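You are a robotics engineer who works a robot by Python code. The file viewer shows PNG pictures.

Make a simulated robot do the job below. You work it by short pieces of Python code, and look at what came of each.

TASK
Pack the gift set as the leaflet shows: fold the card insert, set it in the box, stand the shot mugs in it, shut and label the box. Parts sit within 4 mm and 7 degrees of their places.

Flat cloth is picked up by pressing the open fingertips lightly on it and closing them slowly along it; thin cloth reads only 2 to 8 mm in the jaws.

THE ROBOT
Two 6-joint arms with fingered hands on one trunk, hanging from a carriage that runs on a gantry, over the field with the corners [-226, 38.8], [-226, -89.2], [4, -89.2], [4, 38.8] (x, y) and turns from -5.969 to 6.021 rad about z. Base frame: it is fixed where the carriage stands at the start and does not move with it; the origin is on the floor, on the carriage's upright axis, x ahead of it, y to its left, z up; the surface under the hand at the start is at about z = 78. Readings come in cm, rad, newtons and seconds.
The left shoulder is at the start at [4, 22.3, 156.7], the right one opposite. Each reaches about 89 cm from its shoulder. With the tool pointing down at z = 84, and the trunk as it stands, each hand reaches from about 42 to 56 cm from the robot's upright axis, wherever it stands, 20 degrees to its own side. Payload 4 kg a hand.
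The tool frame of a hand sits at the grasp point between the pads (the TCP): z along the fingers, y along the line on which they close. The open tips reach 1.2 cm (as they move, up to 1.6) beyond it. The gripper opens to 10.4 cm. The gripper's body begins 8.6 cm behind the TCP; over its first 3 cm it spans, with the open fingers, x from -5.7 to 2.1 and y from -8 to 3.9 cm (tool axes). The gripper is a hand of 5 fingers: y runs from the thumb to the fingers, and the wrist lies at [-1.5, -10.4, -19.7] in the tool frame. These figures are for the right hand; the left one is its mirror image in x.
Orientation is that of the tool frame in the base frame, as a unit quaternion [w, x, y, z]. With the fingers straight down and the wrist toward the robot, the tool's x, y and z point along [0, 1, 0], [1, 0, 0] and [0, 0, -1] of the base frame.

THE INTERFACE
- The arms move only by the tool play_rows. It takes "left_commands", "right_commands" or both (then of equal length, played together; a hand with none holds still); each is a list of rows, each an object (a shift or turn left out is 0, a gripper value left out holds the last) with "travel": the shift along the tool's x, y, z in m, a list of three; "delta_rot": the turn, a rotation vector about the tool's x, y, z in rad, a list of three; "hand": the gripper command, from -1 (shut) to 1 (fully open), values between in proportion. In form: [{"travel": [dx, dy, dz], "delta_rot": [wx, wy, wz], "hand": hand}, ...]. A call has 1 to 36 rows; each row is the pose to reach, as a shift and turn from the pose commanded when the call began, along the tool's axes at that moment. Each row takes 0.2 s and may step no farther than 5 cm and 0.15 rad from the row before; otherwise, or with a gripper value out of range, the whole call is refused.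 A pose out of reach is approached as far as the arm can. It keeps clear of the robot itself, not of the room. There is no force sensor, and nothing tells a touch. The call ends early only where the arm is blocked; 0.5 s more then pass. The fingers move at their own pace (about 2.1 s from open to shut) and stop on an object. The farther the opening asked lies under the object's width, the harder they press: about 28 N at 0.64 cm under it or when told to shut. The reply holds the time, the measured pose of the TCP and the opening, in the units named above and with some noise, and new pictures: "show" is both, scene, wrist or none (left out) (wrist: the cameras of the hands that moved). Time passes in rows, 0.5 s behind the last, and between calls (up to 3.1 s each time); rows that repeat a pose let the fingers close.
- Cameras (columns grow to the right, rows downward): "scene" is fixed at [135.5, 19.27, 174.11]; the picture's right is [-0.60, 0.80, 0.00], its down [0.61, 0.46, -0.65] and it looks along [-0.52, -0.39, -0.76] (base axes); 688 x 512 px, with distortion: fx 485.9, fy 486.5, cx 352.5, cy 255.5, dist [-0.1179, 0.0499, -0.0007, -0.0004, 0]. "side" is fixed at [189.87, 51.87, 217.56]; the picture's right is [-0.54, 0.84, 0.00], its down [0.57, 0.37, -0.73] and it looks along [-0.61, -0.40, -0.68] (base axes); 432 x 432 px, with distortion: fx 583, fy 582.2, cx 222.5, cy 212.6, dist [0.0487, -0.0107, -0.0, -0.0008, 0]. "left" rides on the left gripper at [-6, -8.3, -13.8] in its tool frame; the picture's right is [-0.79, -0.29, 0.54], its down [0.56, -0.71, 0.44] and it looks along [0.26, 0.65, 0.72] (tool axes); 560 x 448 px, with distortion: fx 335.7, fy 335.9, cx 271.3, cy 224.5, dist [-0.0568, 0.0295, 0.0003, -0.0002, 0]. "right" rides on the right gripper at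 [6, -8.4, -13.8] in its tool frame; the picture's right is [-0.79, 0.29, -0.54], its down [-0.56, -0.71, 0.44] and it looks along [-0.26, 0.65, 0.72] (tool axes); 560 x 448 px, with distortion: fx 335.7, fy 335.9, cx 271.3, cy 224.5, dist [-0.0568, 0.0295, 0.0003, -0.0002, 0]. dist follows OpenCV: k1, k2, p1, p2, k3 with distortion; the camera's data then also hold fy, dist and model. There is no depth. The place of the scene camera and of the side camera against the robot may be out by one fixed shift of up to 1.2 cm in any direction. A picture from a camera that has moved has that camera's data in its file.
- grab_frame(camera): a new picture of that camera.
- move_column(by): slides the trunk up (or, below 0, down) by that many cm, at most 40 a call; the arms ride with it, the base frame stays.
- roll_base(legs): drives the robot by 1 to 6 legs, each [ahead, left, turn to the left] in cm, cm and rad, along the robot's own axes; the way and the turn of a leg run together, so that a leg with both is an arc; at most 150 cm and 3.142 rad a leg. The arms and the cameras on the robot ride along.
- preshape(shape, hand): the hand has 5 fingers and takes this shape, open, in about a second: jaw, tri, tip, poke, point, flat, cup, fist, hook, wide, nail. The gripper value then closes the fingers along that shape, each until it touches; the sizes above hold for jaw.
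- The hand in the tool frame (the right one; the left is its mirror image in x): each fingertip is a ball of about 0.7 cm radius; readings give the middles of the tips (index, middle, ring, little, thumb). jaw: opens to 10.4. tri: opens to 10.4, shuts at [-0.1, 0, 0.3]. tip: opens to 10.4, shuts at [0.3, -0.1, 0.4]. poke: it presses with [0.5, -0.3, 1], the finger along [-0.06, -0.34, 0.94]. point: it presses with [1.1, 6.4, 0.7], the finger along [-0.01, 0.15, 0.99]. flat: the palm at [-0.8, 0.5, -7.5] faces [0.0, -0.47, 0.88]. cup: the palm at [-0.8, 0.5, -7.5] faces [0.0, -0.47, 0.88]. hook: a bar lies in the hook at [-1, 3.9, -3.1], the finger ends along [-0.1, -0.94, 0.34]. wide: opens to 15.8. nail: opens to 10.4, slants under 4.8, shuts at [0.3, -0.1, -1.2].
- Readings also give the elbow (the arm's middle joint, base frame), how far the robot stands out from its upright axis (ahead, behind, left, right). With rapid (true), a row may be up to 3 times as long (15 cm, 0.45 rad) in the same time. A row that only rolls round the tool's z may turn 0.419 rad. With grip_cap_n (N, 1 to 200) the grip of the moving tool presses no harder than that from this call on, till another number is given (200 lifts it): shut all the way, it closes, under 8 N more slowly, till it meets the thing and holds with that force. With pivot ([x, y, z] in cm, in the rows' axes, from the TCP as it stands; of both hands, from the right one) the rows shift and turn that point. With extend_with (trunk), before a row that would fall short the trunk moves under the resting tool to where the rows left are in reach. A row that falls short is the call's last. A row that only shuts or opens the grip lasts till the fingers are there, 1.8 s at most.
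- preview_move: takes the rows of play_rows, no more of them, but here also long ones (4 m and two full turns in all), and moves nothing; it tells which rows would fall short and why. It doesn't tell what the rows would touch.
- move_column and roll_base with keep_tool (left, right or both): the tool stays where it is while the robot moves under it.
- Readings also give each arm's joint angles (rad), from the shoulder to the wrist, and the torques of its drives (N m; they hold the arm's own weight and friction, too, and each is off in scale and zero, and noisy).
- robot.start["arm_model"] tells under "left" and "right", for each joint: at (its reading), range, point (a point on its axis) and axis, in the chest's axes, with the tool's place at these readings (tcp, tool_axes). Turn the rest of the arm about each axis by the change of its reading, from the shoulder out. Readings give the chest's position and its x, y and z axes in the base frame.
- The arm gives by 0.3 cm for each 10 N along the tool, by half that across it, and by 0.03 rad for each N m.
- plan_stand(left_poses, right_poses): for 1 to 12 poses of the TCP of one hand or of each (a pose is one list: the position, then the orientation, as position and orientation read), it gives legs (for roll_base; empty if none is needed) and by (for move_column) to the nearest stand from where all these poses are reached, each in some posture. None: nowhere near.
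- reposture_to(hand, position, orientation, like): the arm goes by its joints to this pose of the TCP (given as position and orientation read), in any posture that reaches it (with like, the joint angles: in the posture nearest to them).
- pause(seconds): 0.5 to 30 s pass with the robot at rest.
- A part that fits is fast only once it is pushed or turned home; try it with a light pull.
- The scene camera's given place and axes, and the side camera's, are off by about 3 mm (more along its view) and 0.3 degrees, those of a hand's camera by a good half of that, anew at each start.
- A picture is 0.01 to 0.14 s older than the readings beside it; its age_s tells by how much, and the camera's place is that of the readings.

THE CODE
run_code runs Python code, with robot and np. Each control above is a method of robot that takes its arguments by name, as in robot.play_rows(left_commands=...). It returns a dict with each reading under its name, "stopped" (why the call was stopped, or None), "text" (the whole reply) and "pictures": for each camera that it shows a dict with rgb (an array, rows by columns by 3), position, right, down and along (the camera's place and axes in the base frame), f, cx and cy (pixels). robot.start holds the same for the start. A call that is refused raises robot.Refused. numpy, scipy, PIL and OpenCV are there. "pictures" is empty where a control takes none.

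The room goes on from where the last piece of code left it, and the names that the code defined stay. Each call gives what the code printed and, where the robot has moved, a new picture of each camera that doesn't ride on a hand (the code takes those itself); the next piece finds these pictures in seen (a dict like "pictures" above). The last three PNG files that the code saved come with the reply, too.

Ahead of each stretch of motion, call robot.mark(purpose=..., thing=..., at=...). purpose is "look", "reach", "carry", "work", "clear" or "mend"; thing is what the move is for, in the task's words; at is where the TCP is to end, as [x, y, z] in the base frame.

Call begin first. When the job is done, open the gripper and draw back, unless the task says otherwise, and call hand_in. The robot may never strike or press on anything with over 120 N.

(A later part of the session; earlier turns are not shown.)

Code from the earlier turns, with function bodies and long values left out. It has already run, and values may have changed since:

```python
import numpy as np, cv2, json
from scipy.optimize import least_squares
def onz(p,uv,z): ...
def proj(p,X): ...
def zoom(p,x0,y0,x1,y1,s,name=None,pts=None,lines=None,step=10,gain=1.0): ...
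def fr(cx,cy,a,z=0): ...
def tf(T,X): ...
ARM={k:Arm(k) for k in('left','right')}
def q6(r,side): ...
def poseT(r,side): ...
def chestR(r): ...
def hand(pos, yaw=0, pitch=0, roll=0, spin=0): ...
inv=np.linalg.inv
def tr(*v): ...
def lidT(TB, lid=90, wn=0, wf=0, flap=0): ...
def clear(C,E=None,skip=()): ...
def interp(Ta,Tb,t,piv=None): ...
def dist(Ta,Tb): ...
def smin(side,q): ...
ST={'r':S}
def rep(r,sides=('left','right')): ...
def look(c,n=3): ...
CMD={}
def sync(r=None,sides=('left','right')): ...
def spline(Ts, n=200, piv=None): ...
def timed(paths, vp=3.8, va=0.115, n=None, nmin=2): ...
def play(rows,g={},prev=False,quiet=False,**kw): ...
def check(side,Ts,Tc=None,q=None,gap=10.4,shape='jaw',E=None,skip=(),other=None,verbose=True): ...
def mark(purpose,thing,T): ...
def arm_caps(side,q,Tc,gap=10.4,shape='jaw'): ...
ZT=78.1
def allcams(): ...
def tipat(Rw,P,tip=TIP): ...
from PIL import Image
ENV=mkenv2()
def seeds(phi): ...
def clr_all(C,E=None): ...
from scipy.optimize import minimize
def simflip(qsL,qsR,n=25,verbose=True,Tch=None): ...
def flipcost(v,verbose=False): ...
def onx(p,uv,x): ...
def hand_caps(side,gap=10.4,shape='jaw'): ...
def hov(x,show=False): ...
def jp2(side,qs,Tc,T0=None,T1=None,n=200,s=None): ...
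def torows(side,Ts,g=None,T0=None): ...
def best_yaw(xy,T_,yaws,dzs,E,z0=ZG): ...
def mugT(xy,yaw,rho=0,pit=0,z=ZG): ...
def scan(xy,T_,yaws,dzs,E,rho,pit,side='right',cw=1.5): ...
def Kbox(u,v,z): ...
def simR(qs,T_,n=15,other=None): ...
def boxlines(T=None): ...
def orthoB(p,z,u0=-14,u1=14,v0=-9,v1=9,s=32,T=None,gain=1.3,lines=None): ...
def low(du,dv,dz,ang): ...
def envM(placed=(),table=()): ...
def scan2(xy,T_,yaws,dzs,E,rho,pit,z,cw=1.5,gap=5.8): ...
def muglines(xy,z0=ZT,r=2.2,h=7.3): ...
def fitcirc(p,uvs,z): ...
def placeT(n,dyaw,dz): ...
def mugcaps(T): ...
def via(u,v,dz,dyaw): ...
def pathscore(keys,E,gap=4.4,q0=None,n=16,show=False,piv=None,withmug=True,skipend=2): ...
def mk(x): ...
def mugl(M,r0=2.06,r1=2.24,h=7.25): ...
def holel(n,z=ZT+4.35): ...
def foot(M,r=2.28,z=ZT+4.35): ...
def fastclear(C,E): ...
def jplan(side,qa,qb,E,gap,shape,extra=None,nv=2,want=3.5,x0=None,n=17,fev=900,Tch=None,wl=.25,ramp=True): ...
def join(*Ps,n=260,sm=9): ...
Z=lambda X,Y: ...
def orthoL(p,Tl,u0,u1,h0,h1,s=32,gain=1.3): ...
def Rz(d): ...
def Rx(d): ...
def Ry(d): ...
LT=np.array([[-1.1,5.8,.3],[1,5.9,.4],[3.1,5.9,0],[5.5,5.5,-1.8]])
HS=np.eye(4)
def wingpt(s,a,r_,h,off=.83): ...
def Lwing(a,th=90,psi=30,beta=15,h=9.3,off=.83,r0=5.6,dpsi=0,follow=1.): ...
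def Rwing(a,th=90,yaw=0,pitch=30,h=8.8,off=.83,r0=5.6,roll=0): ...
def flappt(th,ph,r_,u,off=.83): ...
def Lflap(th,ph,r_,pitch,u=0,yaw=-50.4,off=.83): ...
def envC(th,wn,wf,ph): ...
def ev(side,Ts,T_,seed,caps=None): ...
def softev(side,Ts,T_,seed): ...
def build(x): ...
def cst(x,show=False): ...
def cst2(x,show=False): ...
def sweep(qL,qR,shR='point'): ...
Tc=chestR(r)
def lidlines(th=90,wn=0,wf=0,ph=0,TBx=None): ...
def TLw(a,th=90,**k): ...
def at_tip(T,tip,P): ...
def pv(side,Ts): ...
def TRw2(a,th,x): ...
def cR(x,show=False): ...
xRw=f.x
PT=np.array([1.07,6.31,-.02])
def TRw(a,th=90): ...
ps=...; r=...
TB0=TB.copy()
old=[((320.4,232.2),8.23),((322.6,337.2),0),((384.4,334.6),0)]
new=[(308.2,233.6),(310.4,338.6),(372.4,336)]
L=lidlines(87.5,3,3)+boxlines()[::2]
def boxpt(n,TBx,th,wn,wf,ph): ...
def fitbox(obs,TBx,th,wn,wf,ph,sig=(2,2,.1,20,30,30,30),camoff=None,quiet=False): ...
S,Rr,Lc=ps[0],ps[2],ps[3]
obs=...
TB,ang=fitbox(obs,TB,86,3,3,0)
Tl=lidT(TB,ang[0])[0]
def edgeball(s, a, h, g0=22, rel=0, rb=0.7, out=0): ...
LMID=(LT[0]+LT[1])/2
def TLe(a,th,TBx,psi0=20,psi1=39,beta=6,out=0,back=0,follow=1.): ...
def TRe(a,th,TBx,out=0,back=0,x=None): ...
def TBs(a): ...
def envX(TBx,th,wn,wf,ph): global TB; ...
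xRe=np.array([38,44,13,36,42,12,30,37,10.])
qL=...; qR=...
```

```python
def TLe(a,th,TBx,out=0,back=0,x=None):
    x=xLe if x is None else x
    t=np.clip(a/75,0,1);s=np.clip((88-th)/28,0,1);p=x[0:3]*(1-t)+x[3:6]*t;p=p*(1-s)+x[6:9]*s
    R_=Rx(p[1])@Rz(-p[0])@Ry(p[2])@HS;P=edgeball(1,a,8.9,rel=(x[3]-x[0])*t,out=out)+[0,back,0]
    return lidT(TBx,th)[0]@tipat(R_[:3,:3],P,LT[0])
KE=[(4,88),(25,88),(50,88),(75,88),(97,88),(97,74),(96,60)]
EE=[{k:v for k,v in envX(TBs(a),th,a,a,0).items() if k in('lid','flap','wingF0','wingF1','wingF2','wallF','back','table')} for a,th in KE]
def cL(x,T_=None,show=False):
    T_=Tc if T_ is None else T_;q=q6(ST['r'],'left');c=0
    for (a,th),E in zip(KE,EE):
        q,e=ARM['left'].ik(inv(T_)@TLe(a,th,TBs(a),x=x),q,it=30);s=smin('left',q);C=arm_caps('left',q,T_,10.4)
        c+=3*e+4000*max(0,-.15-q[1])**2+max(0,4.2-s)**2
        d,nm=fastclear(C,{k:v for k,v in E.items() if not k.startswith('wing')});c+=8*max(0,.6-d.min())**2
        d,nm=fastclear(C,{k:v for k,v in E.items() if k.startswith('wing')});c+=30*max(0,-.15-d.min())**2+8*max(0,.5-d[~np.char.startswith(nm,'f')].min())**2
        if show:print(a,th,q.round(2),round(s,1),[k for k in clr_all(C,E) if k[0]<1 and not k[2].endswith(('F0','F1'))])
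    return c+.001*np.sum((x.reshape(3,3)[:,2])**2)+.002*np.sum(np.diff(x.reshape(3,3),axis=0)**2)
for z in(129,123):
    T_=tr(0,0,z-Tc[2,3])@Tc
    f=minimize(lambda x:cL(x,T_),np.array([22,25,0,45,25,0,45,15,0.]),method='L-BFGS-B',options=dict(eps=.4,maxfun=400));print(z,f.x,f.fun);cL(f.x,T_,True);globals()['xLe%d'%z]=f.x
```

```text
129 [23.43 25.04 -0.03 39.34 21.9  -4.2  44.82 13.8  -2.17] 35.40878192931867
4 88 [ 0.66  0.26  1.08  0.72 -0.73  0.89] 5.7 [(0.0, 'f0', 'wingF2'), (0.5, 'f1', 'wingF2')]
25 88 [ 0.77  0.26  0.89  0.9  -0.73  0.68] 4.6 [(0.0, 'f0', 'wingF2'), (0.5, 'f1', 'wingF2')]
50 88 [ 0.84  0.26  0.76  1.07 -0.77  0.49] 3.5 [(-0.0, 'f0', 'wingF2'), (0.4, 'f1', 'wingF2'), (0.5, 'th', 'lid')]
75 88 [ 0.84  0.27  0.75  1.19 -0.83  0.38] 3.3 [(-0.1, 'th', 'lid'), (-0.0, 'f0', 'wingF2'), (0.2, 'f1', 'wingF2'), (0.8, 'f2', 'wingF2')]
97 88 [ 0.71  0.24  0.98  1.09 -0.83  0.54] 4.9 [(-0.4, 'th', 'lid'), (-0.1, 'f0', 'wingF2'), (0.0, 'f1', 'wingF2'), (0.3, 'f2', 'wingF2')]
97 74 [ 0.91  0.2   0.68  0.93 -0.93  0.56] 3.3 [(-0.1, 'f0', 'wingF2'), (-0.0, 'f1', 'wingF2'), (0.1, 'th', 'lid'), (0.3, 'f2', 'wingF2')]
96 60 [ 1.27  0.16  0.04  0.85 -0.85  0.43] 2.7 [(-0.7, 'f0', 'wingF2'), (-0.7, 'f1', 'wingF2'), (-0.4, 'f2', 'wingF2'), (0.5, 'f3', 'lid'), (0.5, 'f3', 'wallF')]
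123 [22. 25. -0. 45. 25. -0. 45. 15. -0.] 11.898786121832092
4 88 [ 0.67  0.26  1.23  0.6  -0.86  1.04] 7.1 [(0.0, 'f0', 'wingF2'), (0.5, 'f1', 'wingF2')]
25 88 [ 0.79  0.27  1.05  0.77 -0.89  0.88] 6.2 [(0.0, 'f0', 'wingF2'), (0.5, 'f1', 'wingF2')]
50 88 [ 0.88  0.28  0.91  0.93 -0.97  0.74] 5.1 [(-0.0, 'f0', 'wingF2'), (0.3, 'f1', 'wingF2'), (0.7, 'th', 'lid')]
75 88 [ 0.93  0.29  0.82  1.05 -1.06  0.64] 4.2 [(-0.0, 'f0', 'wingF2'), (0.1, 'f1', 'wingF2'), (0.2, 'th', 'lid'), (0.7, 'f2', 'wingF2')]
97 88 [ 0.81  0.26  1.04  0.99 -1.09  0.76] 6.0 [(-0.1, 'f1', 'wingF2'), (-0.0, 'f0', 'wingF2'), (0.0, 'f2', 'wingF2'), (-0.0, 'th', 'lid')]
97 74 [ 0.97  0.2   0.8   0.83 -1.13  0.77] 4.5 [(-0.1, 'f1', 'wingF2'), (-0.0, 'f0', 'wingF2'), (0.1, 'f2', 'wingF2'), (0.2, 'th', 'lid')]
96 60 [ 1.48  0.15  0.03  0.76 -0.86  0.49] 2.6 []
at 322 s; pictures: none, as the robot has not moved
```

```python
def TBs(a): t=np.clip((a-25)/65,0,1);return TB@tr(-1.0*t,3.2*t,0)
EE=[{k:v for k,v in envX(TBs(a),th,a,a,0).items() if k in('lid','flap','wingF0','wingF1','wingF2','wallF','back','table')} for a,th in KE]
for z in(124,120):
    T_=tr(0,0,z-Tc[2,3])@Tc;x0=np.array([22,24,0,47,22,0,47,4,0.])
    f=minimize(lambda x:cL(x,T_),x0,method='Nelder-Mead',options=dict(maxfev=500,initial_simplex=np.vstack([x0,x0+np.eye(9)*5])));print(z,f.x,f.fun);cL(f.x,T_,True);globals()['xLe%d'%z]=f.x
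    qR=q6(ST['r'],'right')
    for a,th in KE:
        qR,e2=ARM['right'].ik(inv(T_)@TRe(a,th,TBs(a),x=xRe),qR,it=60);print('   R',a,th,qR.round(2),round(smin('right',qR),1),clear([c for c in arm_caps('right',qR,T_,1,'point') if c[3]!='f0'],envX(TBs(a),th,a,a,0))[:2])
    for s in('left','right'):
        q,e=ARM[s].ik(inv(T_)@CMD[s],q6(ST['r'],s),it=60);print('   now',s,q.round(2),clear([c for c in arm_caps(s,q,T_,10) if c[3] in('upper','elbow','fore','wristA','wristB')],EE[0]|{'printer':ENV['printer'],'roll':ENV['roll']})[0])
```

```text
124 [23.4  24.16  0.16 47.   22.16  0.16 49.66  3.84  0.29] 6.425004785143342
4 88 [ 0.67  0.28  1.2   0.68 -0.83  0.99] 6.7 [(0.0, 'f0', 'wingF2'), (0.5, 'f1', 'wingF2')]
25 88 [ 0.8   0.28  1.    0.86 -0.87  0.81] 5.6 [(0.0, 'f0', 'wingF2'), (0.4, 'f1', 'wingF2')]
50 88 [ 0.88  0.29  0.86  1.03 -0.95  0.65] 4.5 [(0.0, 'f0', 'wingF2'), (0.3, 'f1', 'wingF2')]
75 88 [ 0.92  0.3   0.78  1.16 -1.05  0.54] 3.7 [(-0.0, 'f0', 'wingF2'), (0.1, 'f1', 'wingF2'), (0.6, 'f2', 'wingF2'), (0.6, 'th', 'lid')]
97 88 [ 0.78  0.28  1.04  1.09 -1.06  0.69] 5.7 [(-0.1, 'f1', 'wingF2'), (-0.0, 'f0', 'wingF2'), (0.0, 'f2', 'wingF2'), (0.3, 'th', 'lid')]
97 74 [ 0.92  0.24  0.79  1.03 -1.08  0.62] 4.0 [(-0.1, 'f1', 'wingF2'), (-0.0, 'f0', 'wingF2'), (0.2, 'f2', 'wingF2'), (0.8, 'th', 'lid'), (0.9, 'f3', 'wallF')]
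96 60 [ 1.39  0.21  0.03  1.1  -0.89  0.2 ] 2.9 []
   R 4 88 [ 0.4  -0.07  1.55  1.14 -1.17 -0.85] 8.1 [(4.3, 'TH', 'wingN2'), (5.8, 'TH', 'wingN1')]
   R 25 88 [ 0.47 -0.05  1.44  1.17 -1.15 -0.89] 7.7 [(4.2, 'TH', 'wingN2'), (5.6, 'TH', 'wingN1')]
   R 50 88 [ 0.53 -0.07  1.35  1.15 -1.13 -0.91] 7.4 [(4.2, 'TH', 'wingN2'), (5.1, 'TH', 'wingN1')]
   R 75 88 [ 0.57 -0.11  1.28  1.11 -1.1  -0.93] 7.2 [(4.2, 'TH', 'wingN2'), (4.4, 'TH', 'wingN1')]
   R 97 88 [ 0.6  -0.16  1.23  1.06 -1.07 -0.94] 7.1 [(3.9, 'TH', 'wingN1'), (3.9, 'TH', 'wingN2')]
   R 97 74 [ 0.63 -0.15  1.16  1.03 -1.02 -0.96] 6.7 [(3.8, 'TH', 'wingN1'), (3.8, 'TH', 'wingN2')]
   R 96 60 [ 0.64 -0.15  1.1   0.99 -0.97 -0.98] 6.4 [(3.8, 'TH', 'wingN1'), (3.8, 'TH', 'wingN2')]
   now left [ 0.54  0.31  1.26  1.13 -0.62  0.71] (14.6, 'elbow', 'table')
   now right [ 0.52 -0.12  1.39  1.13 -1.2  -0.91] (7.6, 'elbow', 'printer')
120 [ 39.42  25.22  -2.86  44.18  23.2   -6.85  42.84  20.25 -10.67] 0.4497671842913493
4 88 [ 0.86  0.4   1.    1.08 -1.06  0.69] 5.4 [(0.0, 'f0', 'wingF2'), (0.5, 'f1', 'wingF2')]
25 88 [ 0.95  0.36  0.83  1.1  -1.03  0.57] 4.2 [(0.0, 'f0', 'wingF2'), (0.5, 'f1', 'wingF2')]
50 88 [ 0.93  0.33  0.85  1.12 -1.02  0.55] 4.3 [(-0.0, 'f0', 'wingF2'), (0.4, 'f1', 'wingF2')]
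75 88 [ 0.84  0.31  1.    1.12 -1.03  0.59] 5.4 [(-0.1, 'f0', 'wingF2'), (0.3, 'f1', 'wingF2'), (0.8, 'th', 'lid'), (0.9, 'f2', 'wingF2')]
97 88 [ 0.74  0.28  1.19  1.05 -1.04  0.71] 6.5 [(-0.1, 'f0', 'wingF2'), (0.1, 'f1', 'wingF2'), (0.4, 'f2', 'wingF2'), (0.6, 'th', 'lid')]
97 74 [ 0.87  0.21  1.03  0.83 -1.16  0.75] 6.4 [(-0.1, 'f0', 'wingF2'), (0.1, 'f1', 'wingF2'), (0.6, 'f2', 'wingF2'), (0.6, 'th', 'lid')]
96 60 [ 1.06  0.15  0.72  0.64 -1.2   0.73] 4.1 [(-0.1, 'f0', 'wingF2'), (0.2, 'f1', 'wingF2'), (0.6, 'f2', 'wallF'), (0.6, 'f3', 'wallF'), (0.6, 'th', 'lid'), (0.7, 'f2', 'wingF2')]
   R 4 88 [ 0.42 -0.09  1.64  1.09 -1.22 -0.74] 8.5 [(4.3, 'TH', 'wingN2'), (5.8, 'TH', 'wingN1')]
   R 25 88 [ 0.49 -0.06  1.53  1.11 -1.2  -0.77] 8.2 [(4.2, 'TH', 'wingN2'), (5.6, 'TH', 'wingN1')]
   R 50 88 [ 0.54 -0.08  1.45  1.1  -1.18 -0.8 ] 8.0 [(4.2, 'TH', 'wingN2'), (5.1, 'TH', 'wingN1')]
   R 75 88 [ 0.59 -0.12  1.38  1.05 -1.15 -0.82] 7.9 [(4.2, 'TH', 'wingN2'), (4.4, 'TH', 'wingN1')]
   R 97 88 [ 0.61 -0.18  1.33  0.99 -1.13 -0.83] 7.8 [(3.9, 'TH', 'wingN1'), (3.9, 'TH', 'wingN2')]
   R 97 74 [ 0.63 -0.17  1.27  0.95 -1.08 -0.85] 7.5 [(3.8, 'TH', 'wingN1'), (3.8, 'TH', 'wingN2')]
   R 96 60 [ 0.63 -0.17  1.22  0.91 -1.04 -0.86] 7.4 [(3.8, 'TH', 'wingN1'), (3.8, 'TH', 'wingN2')]
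   now left [ 0.55  0.31  1.36  1.01 -0.67  0.85] (11.1, 'elbow', 'table')
   now right [ 0.53 -0.14  1.48  1.08 -1.25 -0.8 ] (4.6, 'elbow', 'printer')
at 322 s; pictures: none, as the robot has not moved
```

```python
xLe=xLe120.copy();xRe=np.array([37,42,13,39.5,41,13,34,37,11.])
Lb,Rb=poseT(ST['r'],'left'),poseT(ST['r'],'right')
mark('mend','box wings',Rb)
r=rep(robot.move_column(by=-9.,keep_tool='both'));sync();Tc=chestR(r);print(r['text'].split('\n')[-8:])
print(dist(Lb,CMD['left']),dist(Rb,CMD['right']))
qL=q6(r,'left');qR=q6(r,'right')
for a,th in KE:
    qL,e1=ARM['left'].ik(inv(Tc)@TLe(a,th,TBs(a)),qL,it=60);qR,e2=ARM['right'].ik(inv(Tc)@TRe(a,th,TBs(a),x=xRe),qR,it=60)
    print(a,th,qL.round(2),qR.round(2),round(e1+e2,2),clear([c for c in arm_caps('right',qR,Tc,1,'point') if c[3] in('upper','elbow','fore','wristA','wristB','cam')],envX(TBs(a),th,a,a,0))[0])
```

```text
t 324.8 stopped None base [3.5, -11.78, -0.369] chest [3.69, -12.0, 119.94]
left [83.5, -11.39, 95.07] [0.479, 0.459, 0.605, -0.44] gap 9.71 q [ 0.56  0.31  1.35  1.   -0.68  0.86]
right [62.79, -33.6, 90.9] [0.05, 0.416, 0.827, 0.374] gap 0.02 q [ 0.55 -0.14  1.47  1.07 -1.26 -0.79]
['right_joint angles: [0.548, -0.138, 0.0, 1.471, 1.073, -1.258, -0.791]', 'right_joint torques: [17.53, -3.09, -0.4, 8.79, 0.53, 0.52, 0.13]', 'right_elbow: [19.94, -37.54, 92.05]', 'trunk travel left (down, up): [-37.3, 42.7]', 'robot x, y, heading: [3.5, -11.78, -0.369]', 'stands out: [80.2, 9.4, 46.3, 28.6]', 'chest position: [3.69, -12.0, 119.94]', 'chest axes: [[0.9325, -0.3611, -0.0001], [0.3611, 0.9325, 0.0001], [0.0001, -0.0001, 1.0]]']
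(np.float64(0.24596747752497386), 0.0034060449473882577) (np.float64(0.058309518948451156), 0.0019980347109286073)
4 88 [ 0.86  0.4   1.    1.07 -1.06  0.69] [ 0.43 -0.09  1.66  1.04 -1.24 -0.71] 0.01 (6.0, 'elbow', 'printer')
25 88 [ 0.96  0.35  0.82  1.1  -1.03  0.57] [ 0.51 -0.06  1.53  1.09 -1.23 -0.75] 0.01 (5.8, 'elbow', 'printer')
50 88 [ 0.94  0.33  0.85  1.12 -1.02  0.55] [ 0.57 -0.07  1.42  1.1  -1.22 -0.79] 0.0 (5.6, 'elbow', 'printer')
75 88 [ 0.85  0.31  1.    1.12 -1.03  0.59] [ 0.63 -0.1   1.32  1.08 -1.2  -0.83] 0.01 (5.4, 'elbow', 'printer')
97 88 [ 0.74  0.28  1.19  1.05 -1.04  0.71] [ 0.67 -0.15  1.25  1.05 -1.18 -0.85] 0.01 (5.4, 'elbow', 'printer')
97 74 [ 0.88  0.21  1.03  0.83 -1.15  0.75] [ 0.69 -0.14  1.18  1.03 -1.13 -0.89] 0.01 (5.9, 'elbow', 'printer')
96 60 [ 1.07  0.14  0.71  0.64 -1.19  0.73] [ 0.7  -0.14  1.12  1.   -1.08 -0.92] 0.0 (6.0, 'elbow', 'printer')
at 325 s; pictures: scene, side
```

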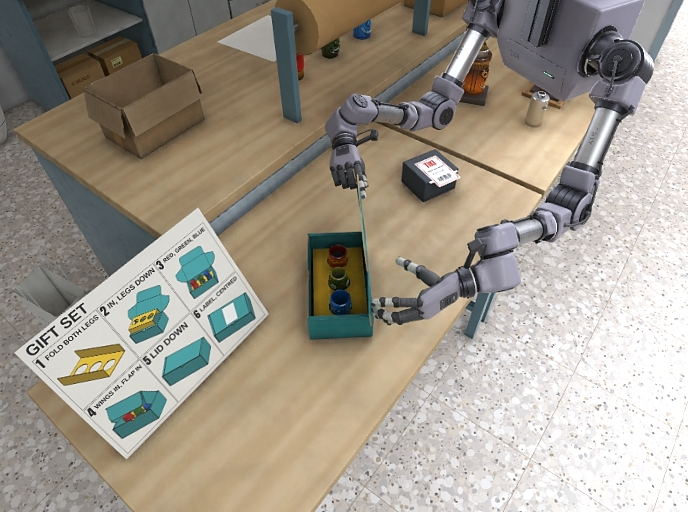

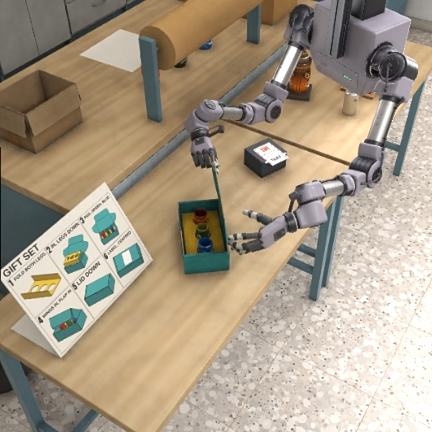

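```python
L0,R0=CMD['left'].copy(),CMD['right'].copy();vb=TB[:3,1];ub=TB[:3,0]
Le=TLe(3,89,TB,out=.55);Re=TRe(3,89,TB,out=.55,x=xRe)
print(tf(inv(TB),tf(L0,LT[0])),tf(inv(TB),tf(Le,LT[0])),tf(inv(TB),tf(R0,PT)),tf(inv(TB),tf(Re,PT)))
def detour(T0,T1,tip,s):
    p0=tf(T0,tip);p1=tf(T1,tip);vv=max((p1-p0)@vb,0)+1.15
    a=at_tip(interp(T0,T1,.25),tip,p0+vb*vv*.85+ub*s*.4);b=at_tip(interp(T0,T1,.8),tip,p1+vb*1.05-ub*s*.7);return spline([T0,a,b,T1],n=80,piv=tip)
rows=timed({'left':detour(L0,Le,LT[0],1),'right':detour(R0,Re,PT,-1)},vp=1.7,va=.07);print(len(rows['left']))
E=envX(TB,89.5,3,3,0)
Q=check('left',rows['left'],E=E);print([clear(arm_caps('left',q,Tc,10.4),E)[0][:2] for q in Q]);Q=check('right',rows['right'],gap=1,shape='point',E=E);print(Q[:,1],[clear(arm_caps('right',q,Tc,1,'point'),E)[0][:2] for q in Q])
pr=play(rows,prev=True)
if pr['text'].startswith('every row'):
    r=play(rows);print([l for l in r['text'].split('\n') if 'reach' in l],r['left_fingertips'][:2],r['right_fingertips'][0])
    ps=allcams();L=lidlines(89,3,3)+boxlines()[::2]
    zoom(ps[0],325,160,405,345,6,'a.png',step=10,gain=1.2)
    zoom(ps[3],100,120,560,448,2.6,'b.png',step=20,lines=L,gain=1.3);zoom(ps[2],140,30,400,448,2.4,'c.png',step=20,lines=L,gain=1.3)
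```

```text
[15.39  6.28 17.47] [19.68  6.73 17.17] [-15.05   6.18  17.23] [-19.67   6.74  16.57]
7
left n 7 ikerr 0.01 margin 0.73 smin 5.2 maxstep 0.11 clear (-0.7, 'f0', 'wingF1', 0) other None qend [ 0.86  0.41  0.98  1.11 -1.05  0.66]
[(-0.7, 'f0'), (0.1, 'f0'), (0.7, 'f0'), (0.8, 'f0'), (0.6, 'f0'), (0.5, 'f0'), (0.6, 'f0')]
right n 7 ikerr 0.01 margin 0.24 smin 8.5 maxstep 0.06 clear (-0.8, 'f0', 'wingN1', 0) other None qend [ 0.41 -0.09  1.68  1.05 -1.25 -0.7 ]
[-0.15 -0.16 -0.16 -0.14 -0.12 -0.1  -0.09] [(-0.8, 'f0'), (-0.1, 'f0'), (0.5, 'f0'), (0.9, 'f0'), (0.7, 'f0'), (0.5, 'f0'), (0.6, 'f0')]
PREVIEW every row is in reach
left fingertips at the last pose, as now bent (base frame): [[92.1, -7.6, 95.2], [91.8, -6.9, 93.3], [91.3, -5.8, 91.5], [90.4, -3.4, 90.0], [80.5, -7.5, 97.0]]
right fingertips at the last pose, as now bent (base frame): [[62.1, -33.0, 94.7], [56.0, -40.0, 93.7], [56.6, -41.6, 93.5], [57.3, -43.1, 93.5], [58.4, -34.9, 94.7]]
t 329.1 stopped None base [3.5, -11.78, -0.369] chest [3.69, -12.01, 119.93]
left [86.28, -7.19, 95.71] [0.344, 0.516, 0.635, -0.461] gap 9.71 q [ 0.85  0.41  0.99  1.11 -1.05  0.67]
right [58.56, -35.9, 90.39] [0.064, 0.447, 0.813, 0.368] gap 0.02 q [ 0.41 -0.09  1.68  1.06 -1.25 -0.71]
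left meas-cmd [-0.18  0.02 -0.01] [-0.06 -0.17 -0.03]
right meas-cmd [-0.07  0.03  0.09] [ 0.17 -0.24  0.29]
[] [[-1.11, 5.67, 0.42], [0.96, 5.87, 0.4]] [1.09, 6.32, 0.01]
at 332 s; pictures: scene, side, a.png, b.png, c.png
```

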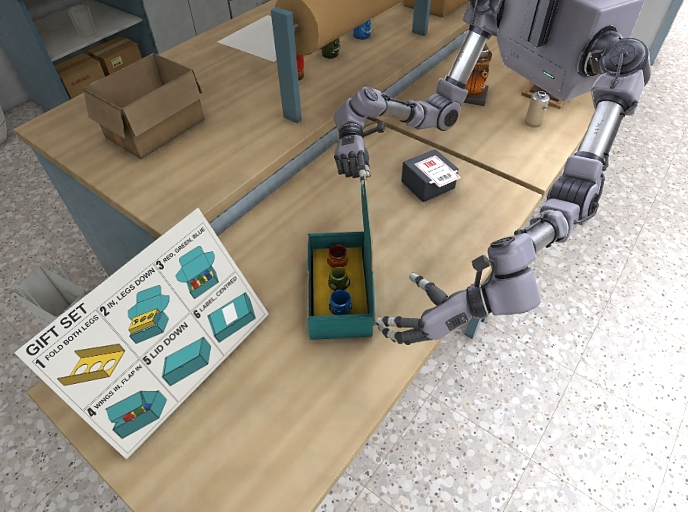

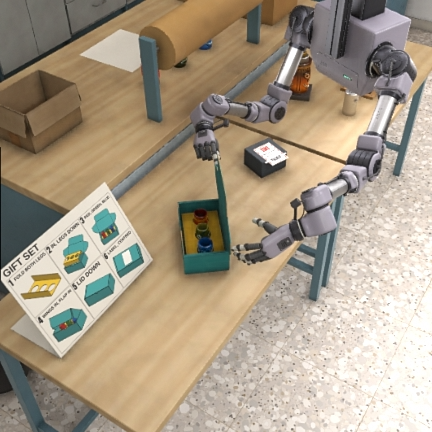

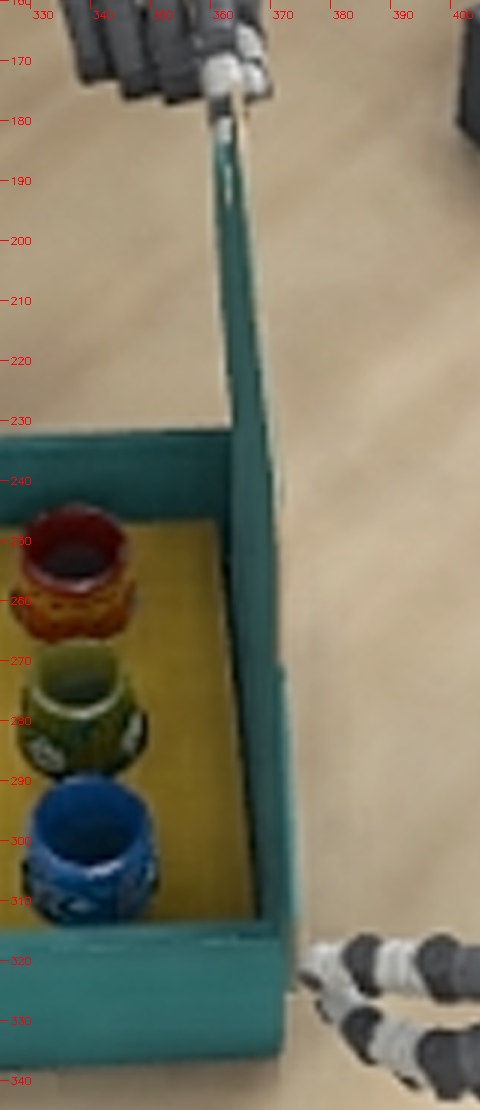

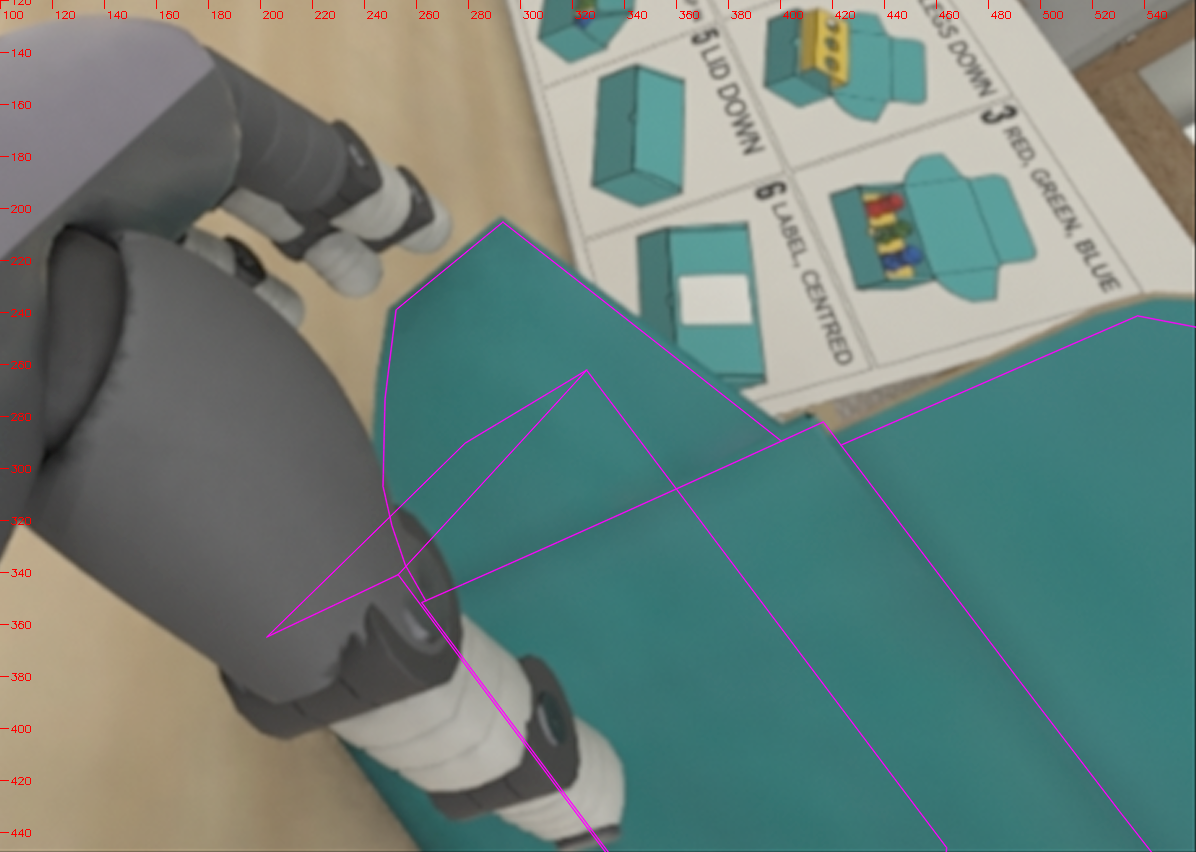

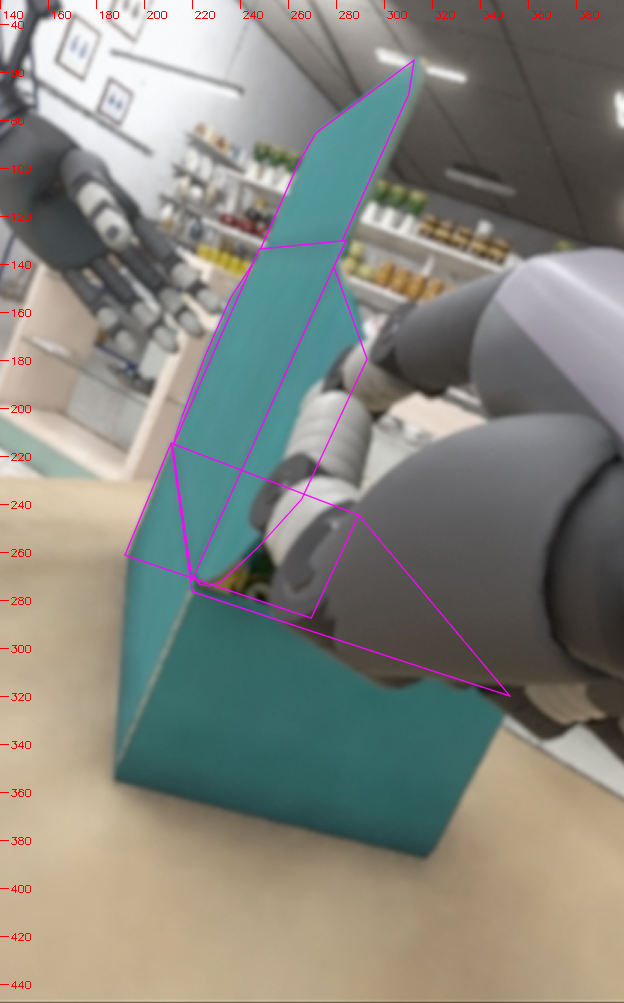

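```python
import inspect
ps=allcams()
r=ST['r']
print(r['text'][:1500])
L=lidlines(89,3,3)
tl=tf(poseT(r,'left'),LT[0]);trr=tf(poseT(r,'right'),PT)
print(tf(inv(lidT(TB,89)[0]),tl),tf(inv(lidT(TB,89)[0]),trr))
print(proj(ps[0],tl),proj(ps[0],trr),proj(ps[1],tl),proj(ps[1],trr))
zoom(ps[0],0,0,688,512,1.6,'a.png',step=50)
zoom(ps[3],0,0,560,448,2,'b.png',pts=[tl],lines=L,step=50)
zoom(ps[2],0,0,560,448,2,'c.png',pts=[trr],lines=L,step=50)
```

```text
time: 329.1
left_position: [86.28, -7.19, 95.71]
left_orientation: [0.344, 0.516, 0.635, -0.461]
left_finger_gap: 9.71
left_shape: jaw
left_fingertips: [[-1.11, 5.67, 0.42], [0.96, 5.87, 0.4], [3.03, 5.95, -0.06], [5.5, 5.4, -1.82], [0.02, -6.02, 0.01]]
left_joint angles: [0.852, 0.41, 0.0, 0.991, 1.114, -1.051, 0.667]
left_joint torques: [18.55, 5.06, 1.5, 8.79, 0.18, 0.24, 0.13]
left_elbow: [44.46, 10.79, 101.37]
right_position: [58.56, -35.9, 90.39]
right_orientation: [0.064, 0.447, 0.813, 0.368]
right_finger_gap: 0.02
right_shape: point
right_fingertips: [[1.09, 6.32, 0.01], [-0.95, -0.8, -5.7], [-2.64, -1.01, -6.25], [-4.24, -1.1, -6.73], [1.8, 3.06, -2.69]]
right_joint angles: [0.408, -0.087, 0.0, 1.681, 1.056, -1.248, -0.707]
right_joint torques: [16.21, -1.96, -0.08, 8.46, 0.42, 0.46, 0.14]
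right_elbow: [15.82, -37.4, 89.55]
left joints allow a turn about the tool's z of: [0.524, -0.873]
right joints allow a turn about the tool's z of: [0.349, -1.571]
trunk travel left (down, up): [-37.3, 42.7]
robot x, y, heading: [3.5, -11.78, -0.369]
stands out: [81.9, 9.4, 54.1, 28.3]
chest position: [3.69, -12.01, 119.93]
chest axes: [[0.9326, -0.361, -0.0001], [0.361, 0.9326, 0.0001], [0.0, -0.0001, 1.0]]
[19.55  0.11  8.91] [-19.73   0.08   8.41]
[377.14 321.61] [362.19 185.04] [232.54 248.89] [215.59 164.72]
at 337 s; pictures: a.png, b.png, c.png
```

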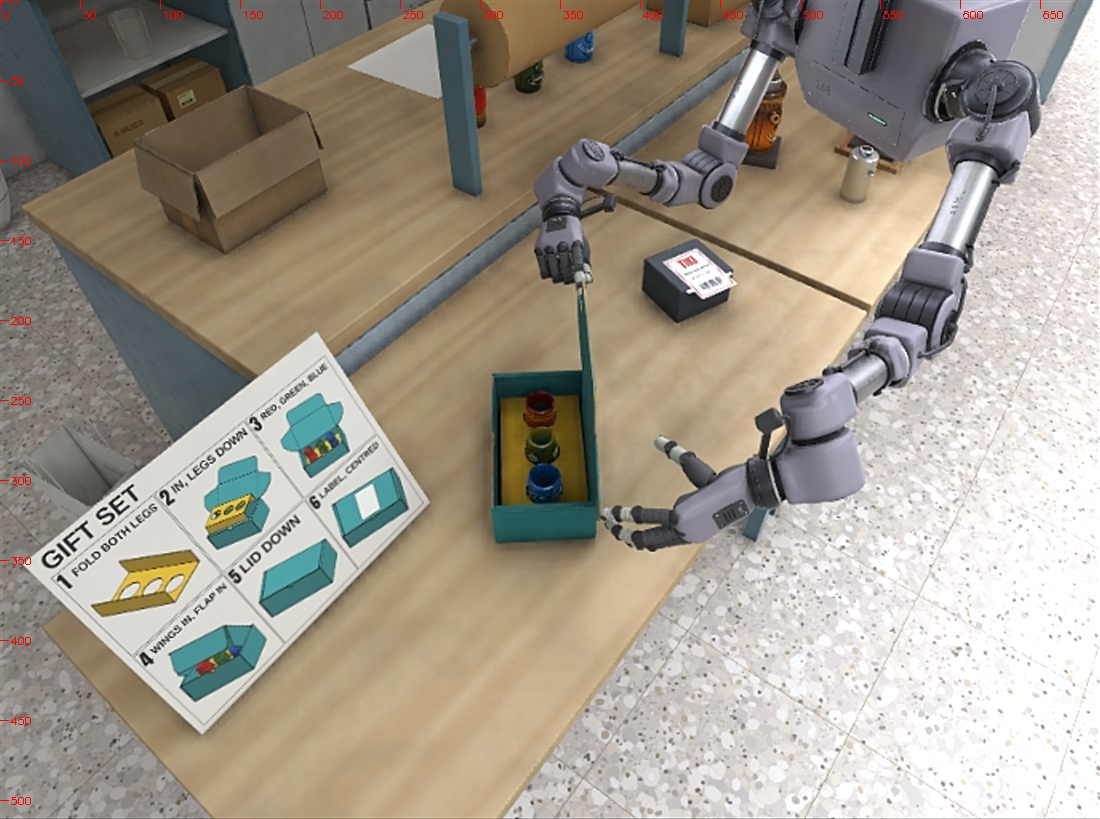

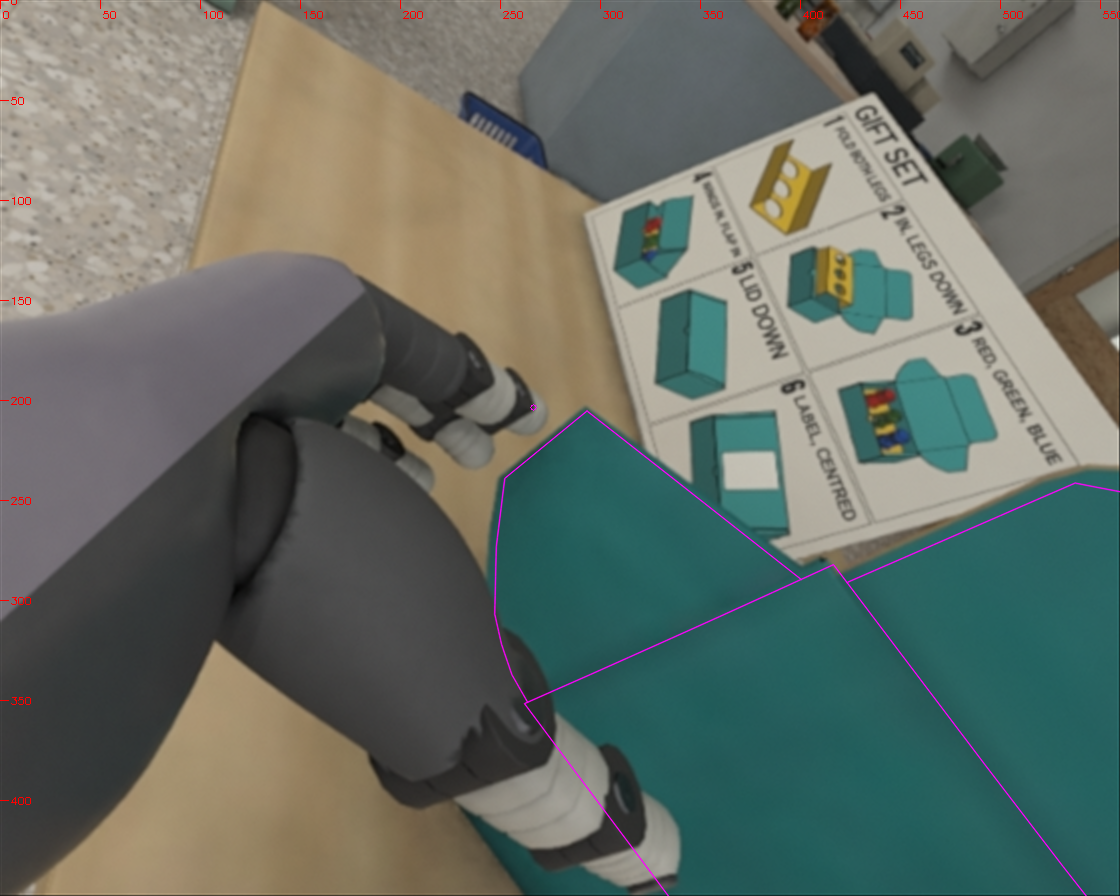

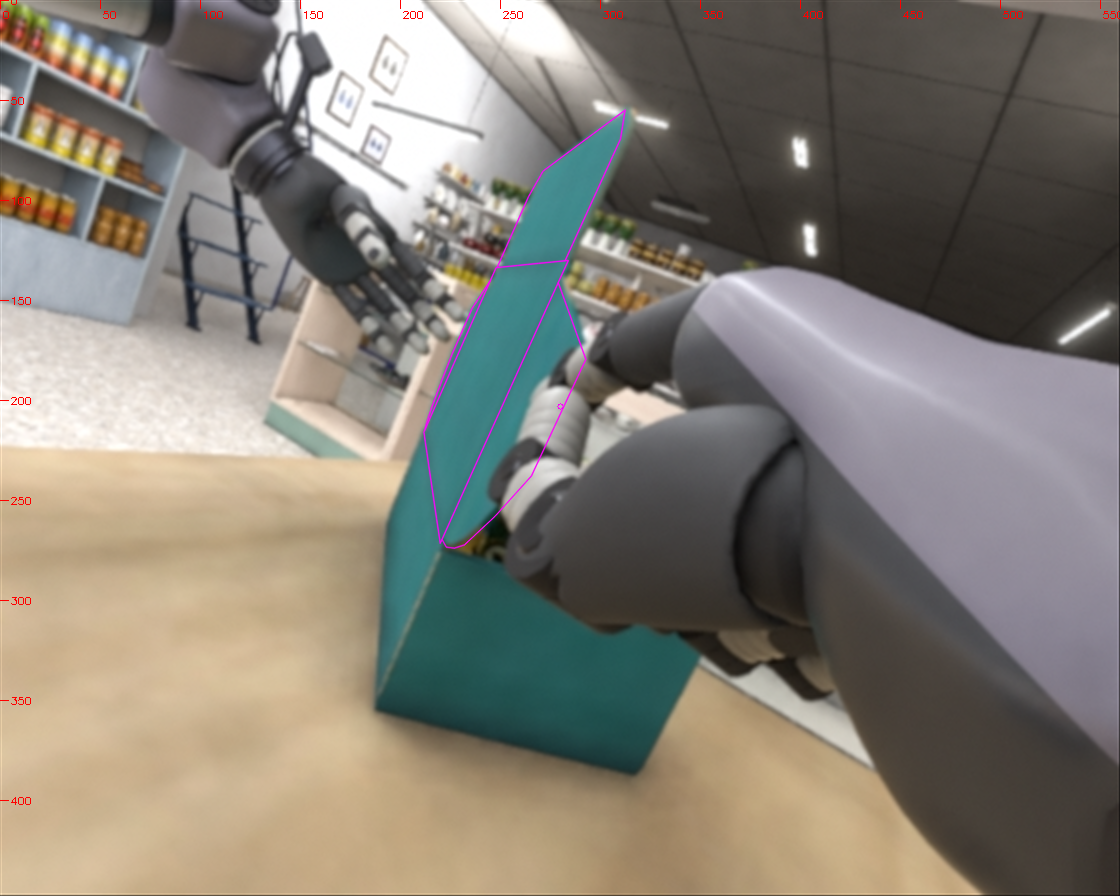

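```python
ps[0]=look('scene',8);ps[1]=look('side',8)
a=zoom(ps[0],350,285,400,345,14,None,step=5,gain=1.2)
b=zoom(ps[0],350,285,400,345,14,None,pts=[tl],lines=L,step=5,gain=1.2)
Image.fromarray(np.hstack([a,b])).save('a.png')
a=zoom(ps[0],340,160,390,240,11,None,step=5,gain=1.2)
b=zoom(ps[0],340,160,390,240,11,None,pts=[trr],lines=L,step=5,gain=1.2)
Image.fromarray(np.hstack([a,b])).save('b.png')
a=zoom(ps[2],195,130,255,200,12,None,step=5,gain=1.0)
b=zoom(ps[2],195,130,255,200,12,None,pts=[tl],lines=L,step=5,gain=1.0)
Image.fromarray(np.hstack([a,b])).save('c.png')
print(tf(inv(lidT(TB,89)[0]),np.array(ps[0]['position'])),tf(inv(lidT(TB,89)[0]),np.array(ps[1]['position'])),tf(inv(lidT(TB,89)[0]),np.array(ps[2]['position'])),tf(inv(lidT(TB,89)[0]),np.array(ps[3]['position'])))
```

```text
[69.08 -6.1  86.94] [131.88 -15.47 130.64] [-39.57   5.93   9.94] [17.36 16.47 20.95]
at 343 s; pictures: a.png, b.png, c.png
```

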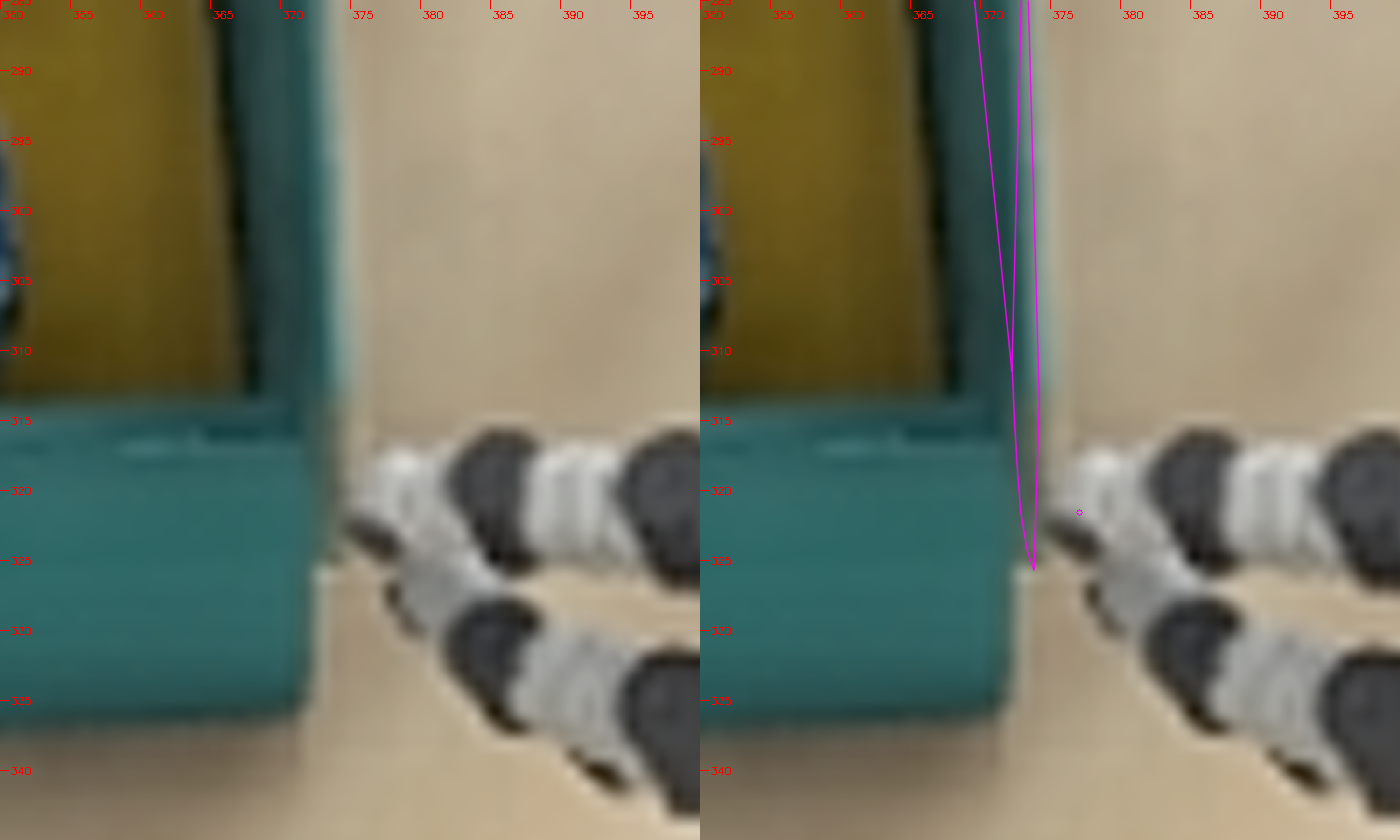

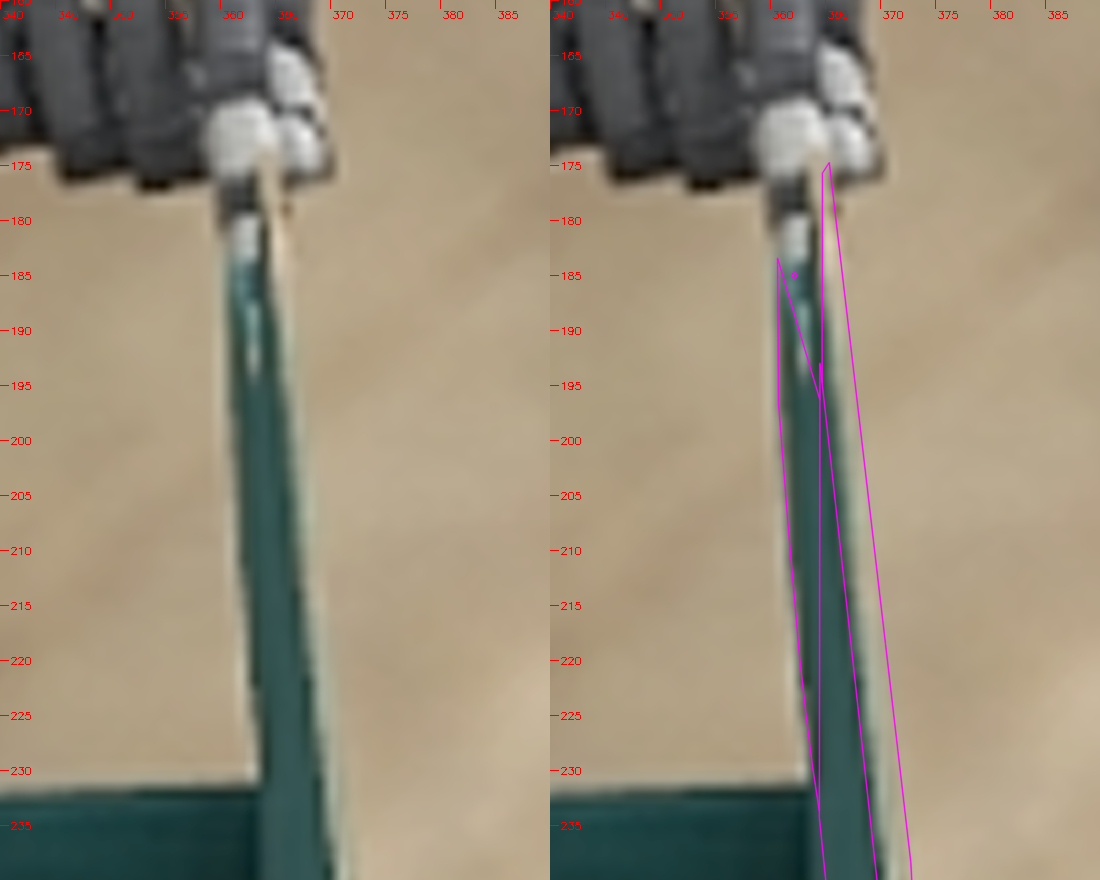

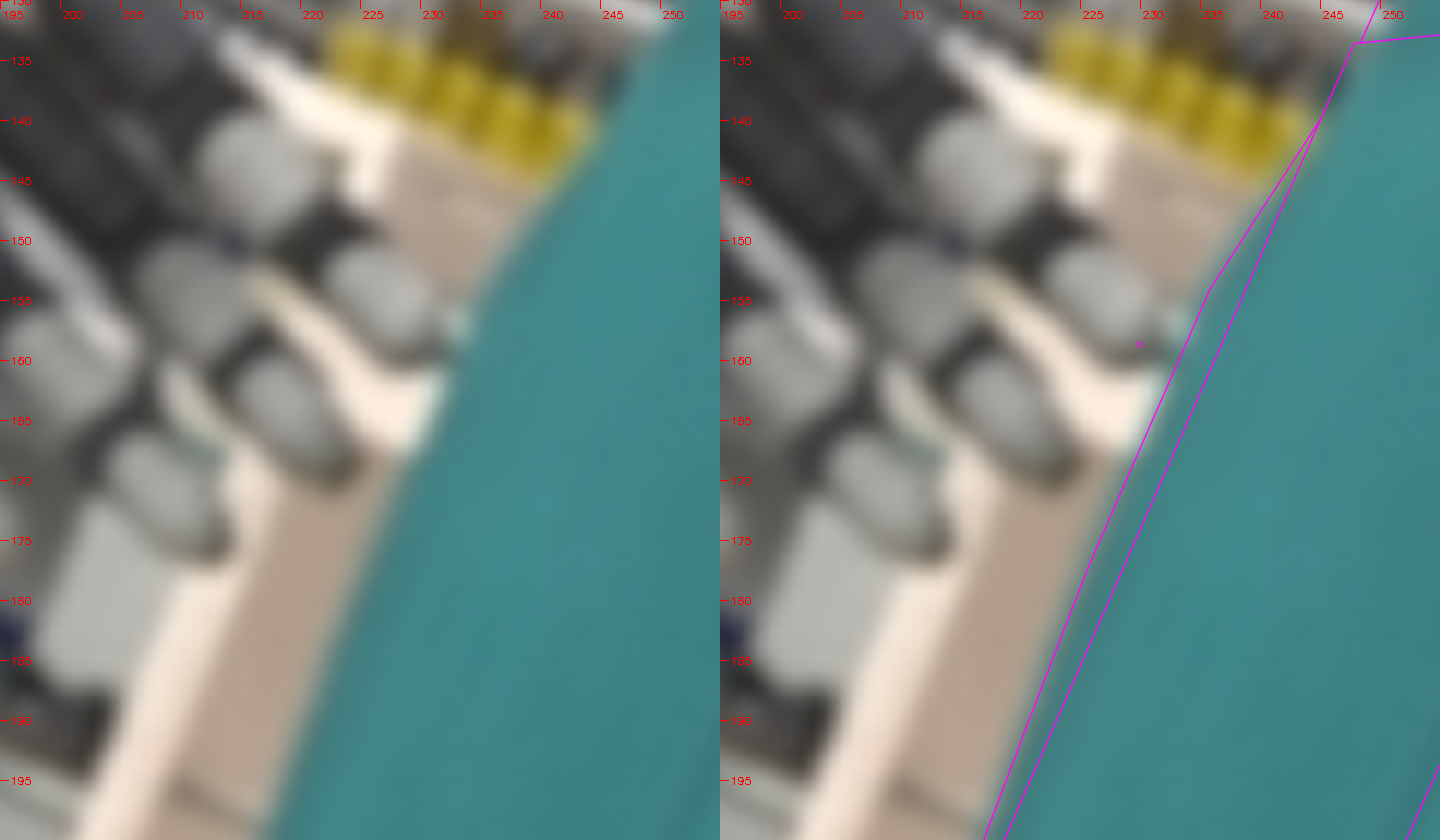

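```python
bL=-0.35
PL=[CMD['left'],TLe(3,89,TB,out=.35,back=bL),TLe(3.5,89,TB,out=0.1,back=bL),TLe(4,89,TB,out=-.05,back=bL),TLe(4.5,89,TB,out=-.12,back=bL)]
PR=[CMD['right'],TRe(3,89,TB,out=.35,x=xRe),TRe(3.5,89,TB,out=.1,x=xRe),TRe(4,89,TB,out=-.05,x=xRe),TRe(4.5,89,TB,out=-.12,x=xRe)]
print(dist(CMD['left'],TLe(3,89,TB,out=.55)),dist(CMD['right'],TRe(3,89,TB,out=.55,x=xRe)))
mark('work','box wings',PL[-1])
r=play({'left':PL[1:],'right':PR[1:]})
def shot(th,wn,wf,ph=0,TBx=None):
    global ps,tl,trr,L
    ps=allcams();ps[0]=look('scene',6);r=ST['r']
    L=lidlines(th,wn,wf,ph,TBx)
    tl=tf(poseT(r,'left'),np.array(r['left_fingertips'][0]));trr=tf(poseT(r,'right'),np.array(r['right_fingertips'][0]))
    Tl=lidT(TB if TBx is None else TBx,th)[0]
    print('tips in lid',tf(inv(Tl),tl),tf(inv(Tl),trr))
    a=zoom(ps[0],295,155,405,345,5,None,step=10,gain=1.2);b=zoom(ps[0],295,155,405,345,5,None,pts=[tl,trr],lines=L,step=10,gain=1.2)
    Image.fromarray(np.hstack([a,b])).save('a.png')
    zoom(ps[3],180,120,460,400,4,'b.png',pts=[tl],lines=L,step=20)
    zoom(ps[2],160,40,400,400,3,'c.png',pts=[trr,tl],lines=L,step=20)
shot(89,4.5,4.5)
print(r['left_fingertips'],r['right_fingertips'],r['left_joint torques'],r['right_joint torques'])
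```

```text
(np.float64(8.881784197001252e-16), 2.251790585771418e-16) (np.float64(0.0), 6.153665068809938e-17)
t 344.7 stopped None base [3.5, -11.78, -0.369] chest [3.7, -12.01, 119.94]
left [86.25, -8.06, 95.76] [0.345, 0.514, 0.635, -0.461] gap 9.77 q [ 0.85  0.4   1.    1.09 -1.04  0.68]
right [59.25, -35.63, 90.26] [0.064, 0.447, 0.813, 0.368] gap 0.02 q [ 0.42 -0.1   1.66  1.05 -1.24 -0.71]
left meas-cmd [-0.04 -0.01  0.06] [-0.14 -0.07  0.28]
right meas-cmd [-0.02  0.01 -0.04] [ 0.18 -0.25  0.25]
tips in lid [18.98 -0.51  8.91] [-19.    -0.14   8.27]
[[-1.04, 5.8, 0.31], [0.96, 5.87, 0.4], [3.03, 5.95, -0.06], [5.5, 5.4, -1.82], [0.02, -6.02, 0.01]] [[1.09, 6.32, 0.01], [-0.95, -0.8, -5.7], [-2.64, -1.01, -6.25], [-4.24, -1.1, -6.73], [1.8, 3.06, -2.69]] [19.23, 3.66, 1.56, 9.04, 0.33, 0.06, 0.07] [16.57, -2.17, -0.23, 8.92, 0.56, 0.59, 0.1]
at 350 s; pictures: scene, side, a.png, b.png, c.png
```

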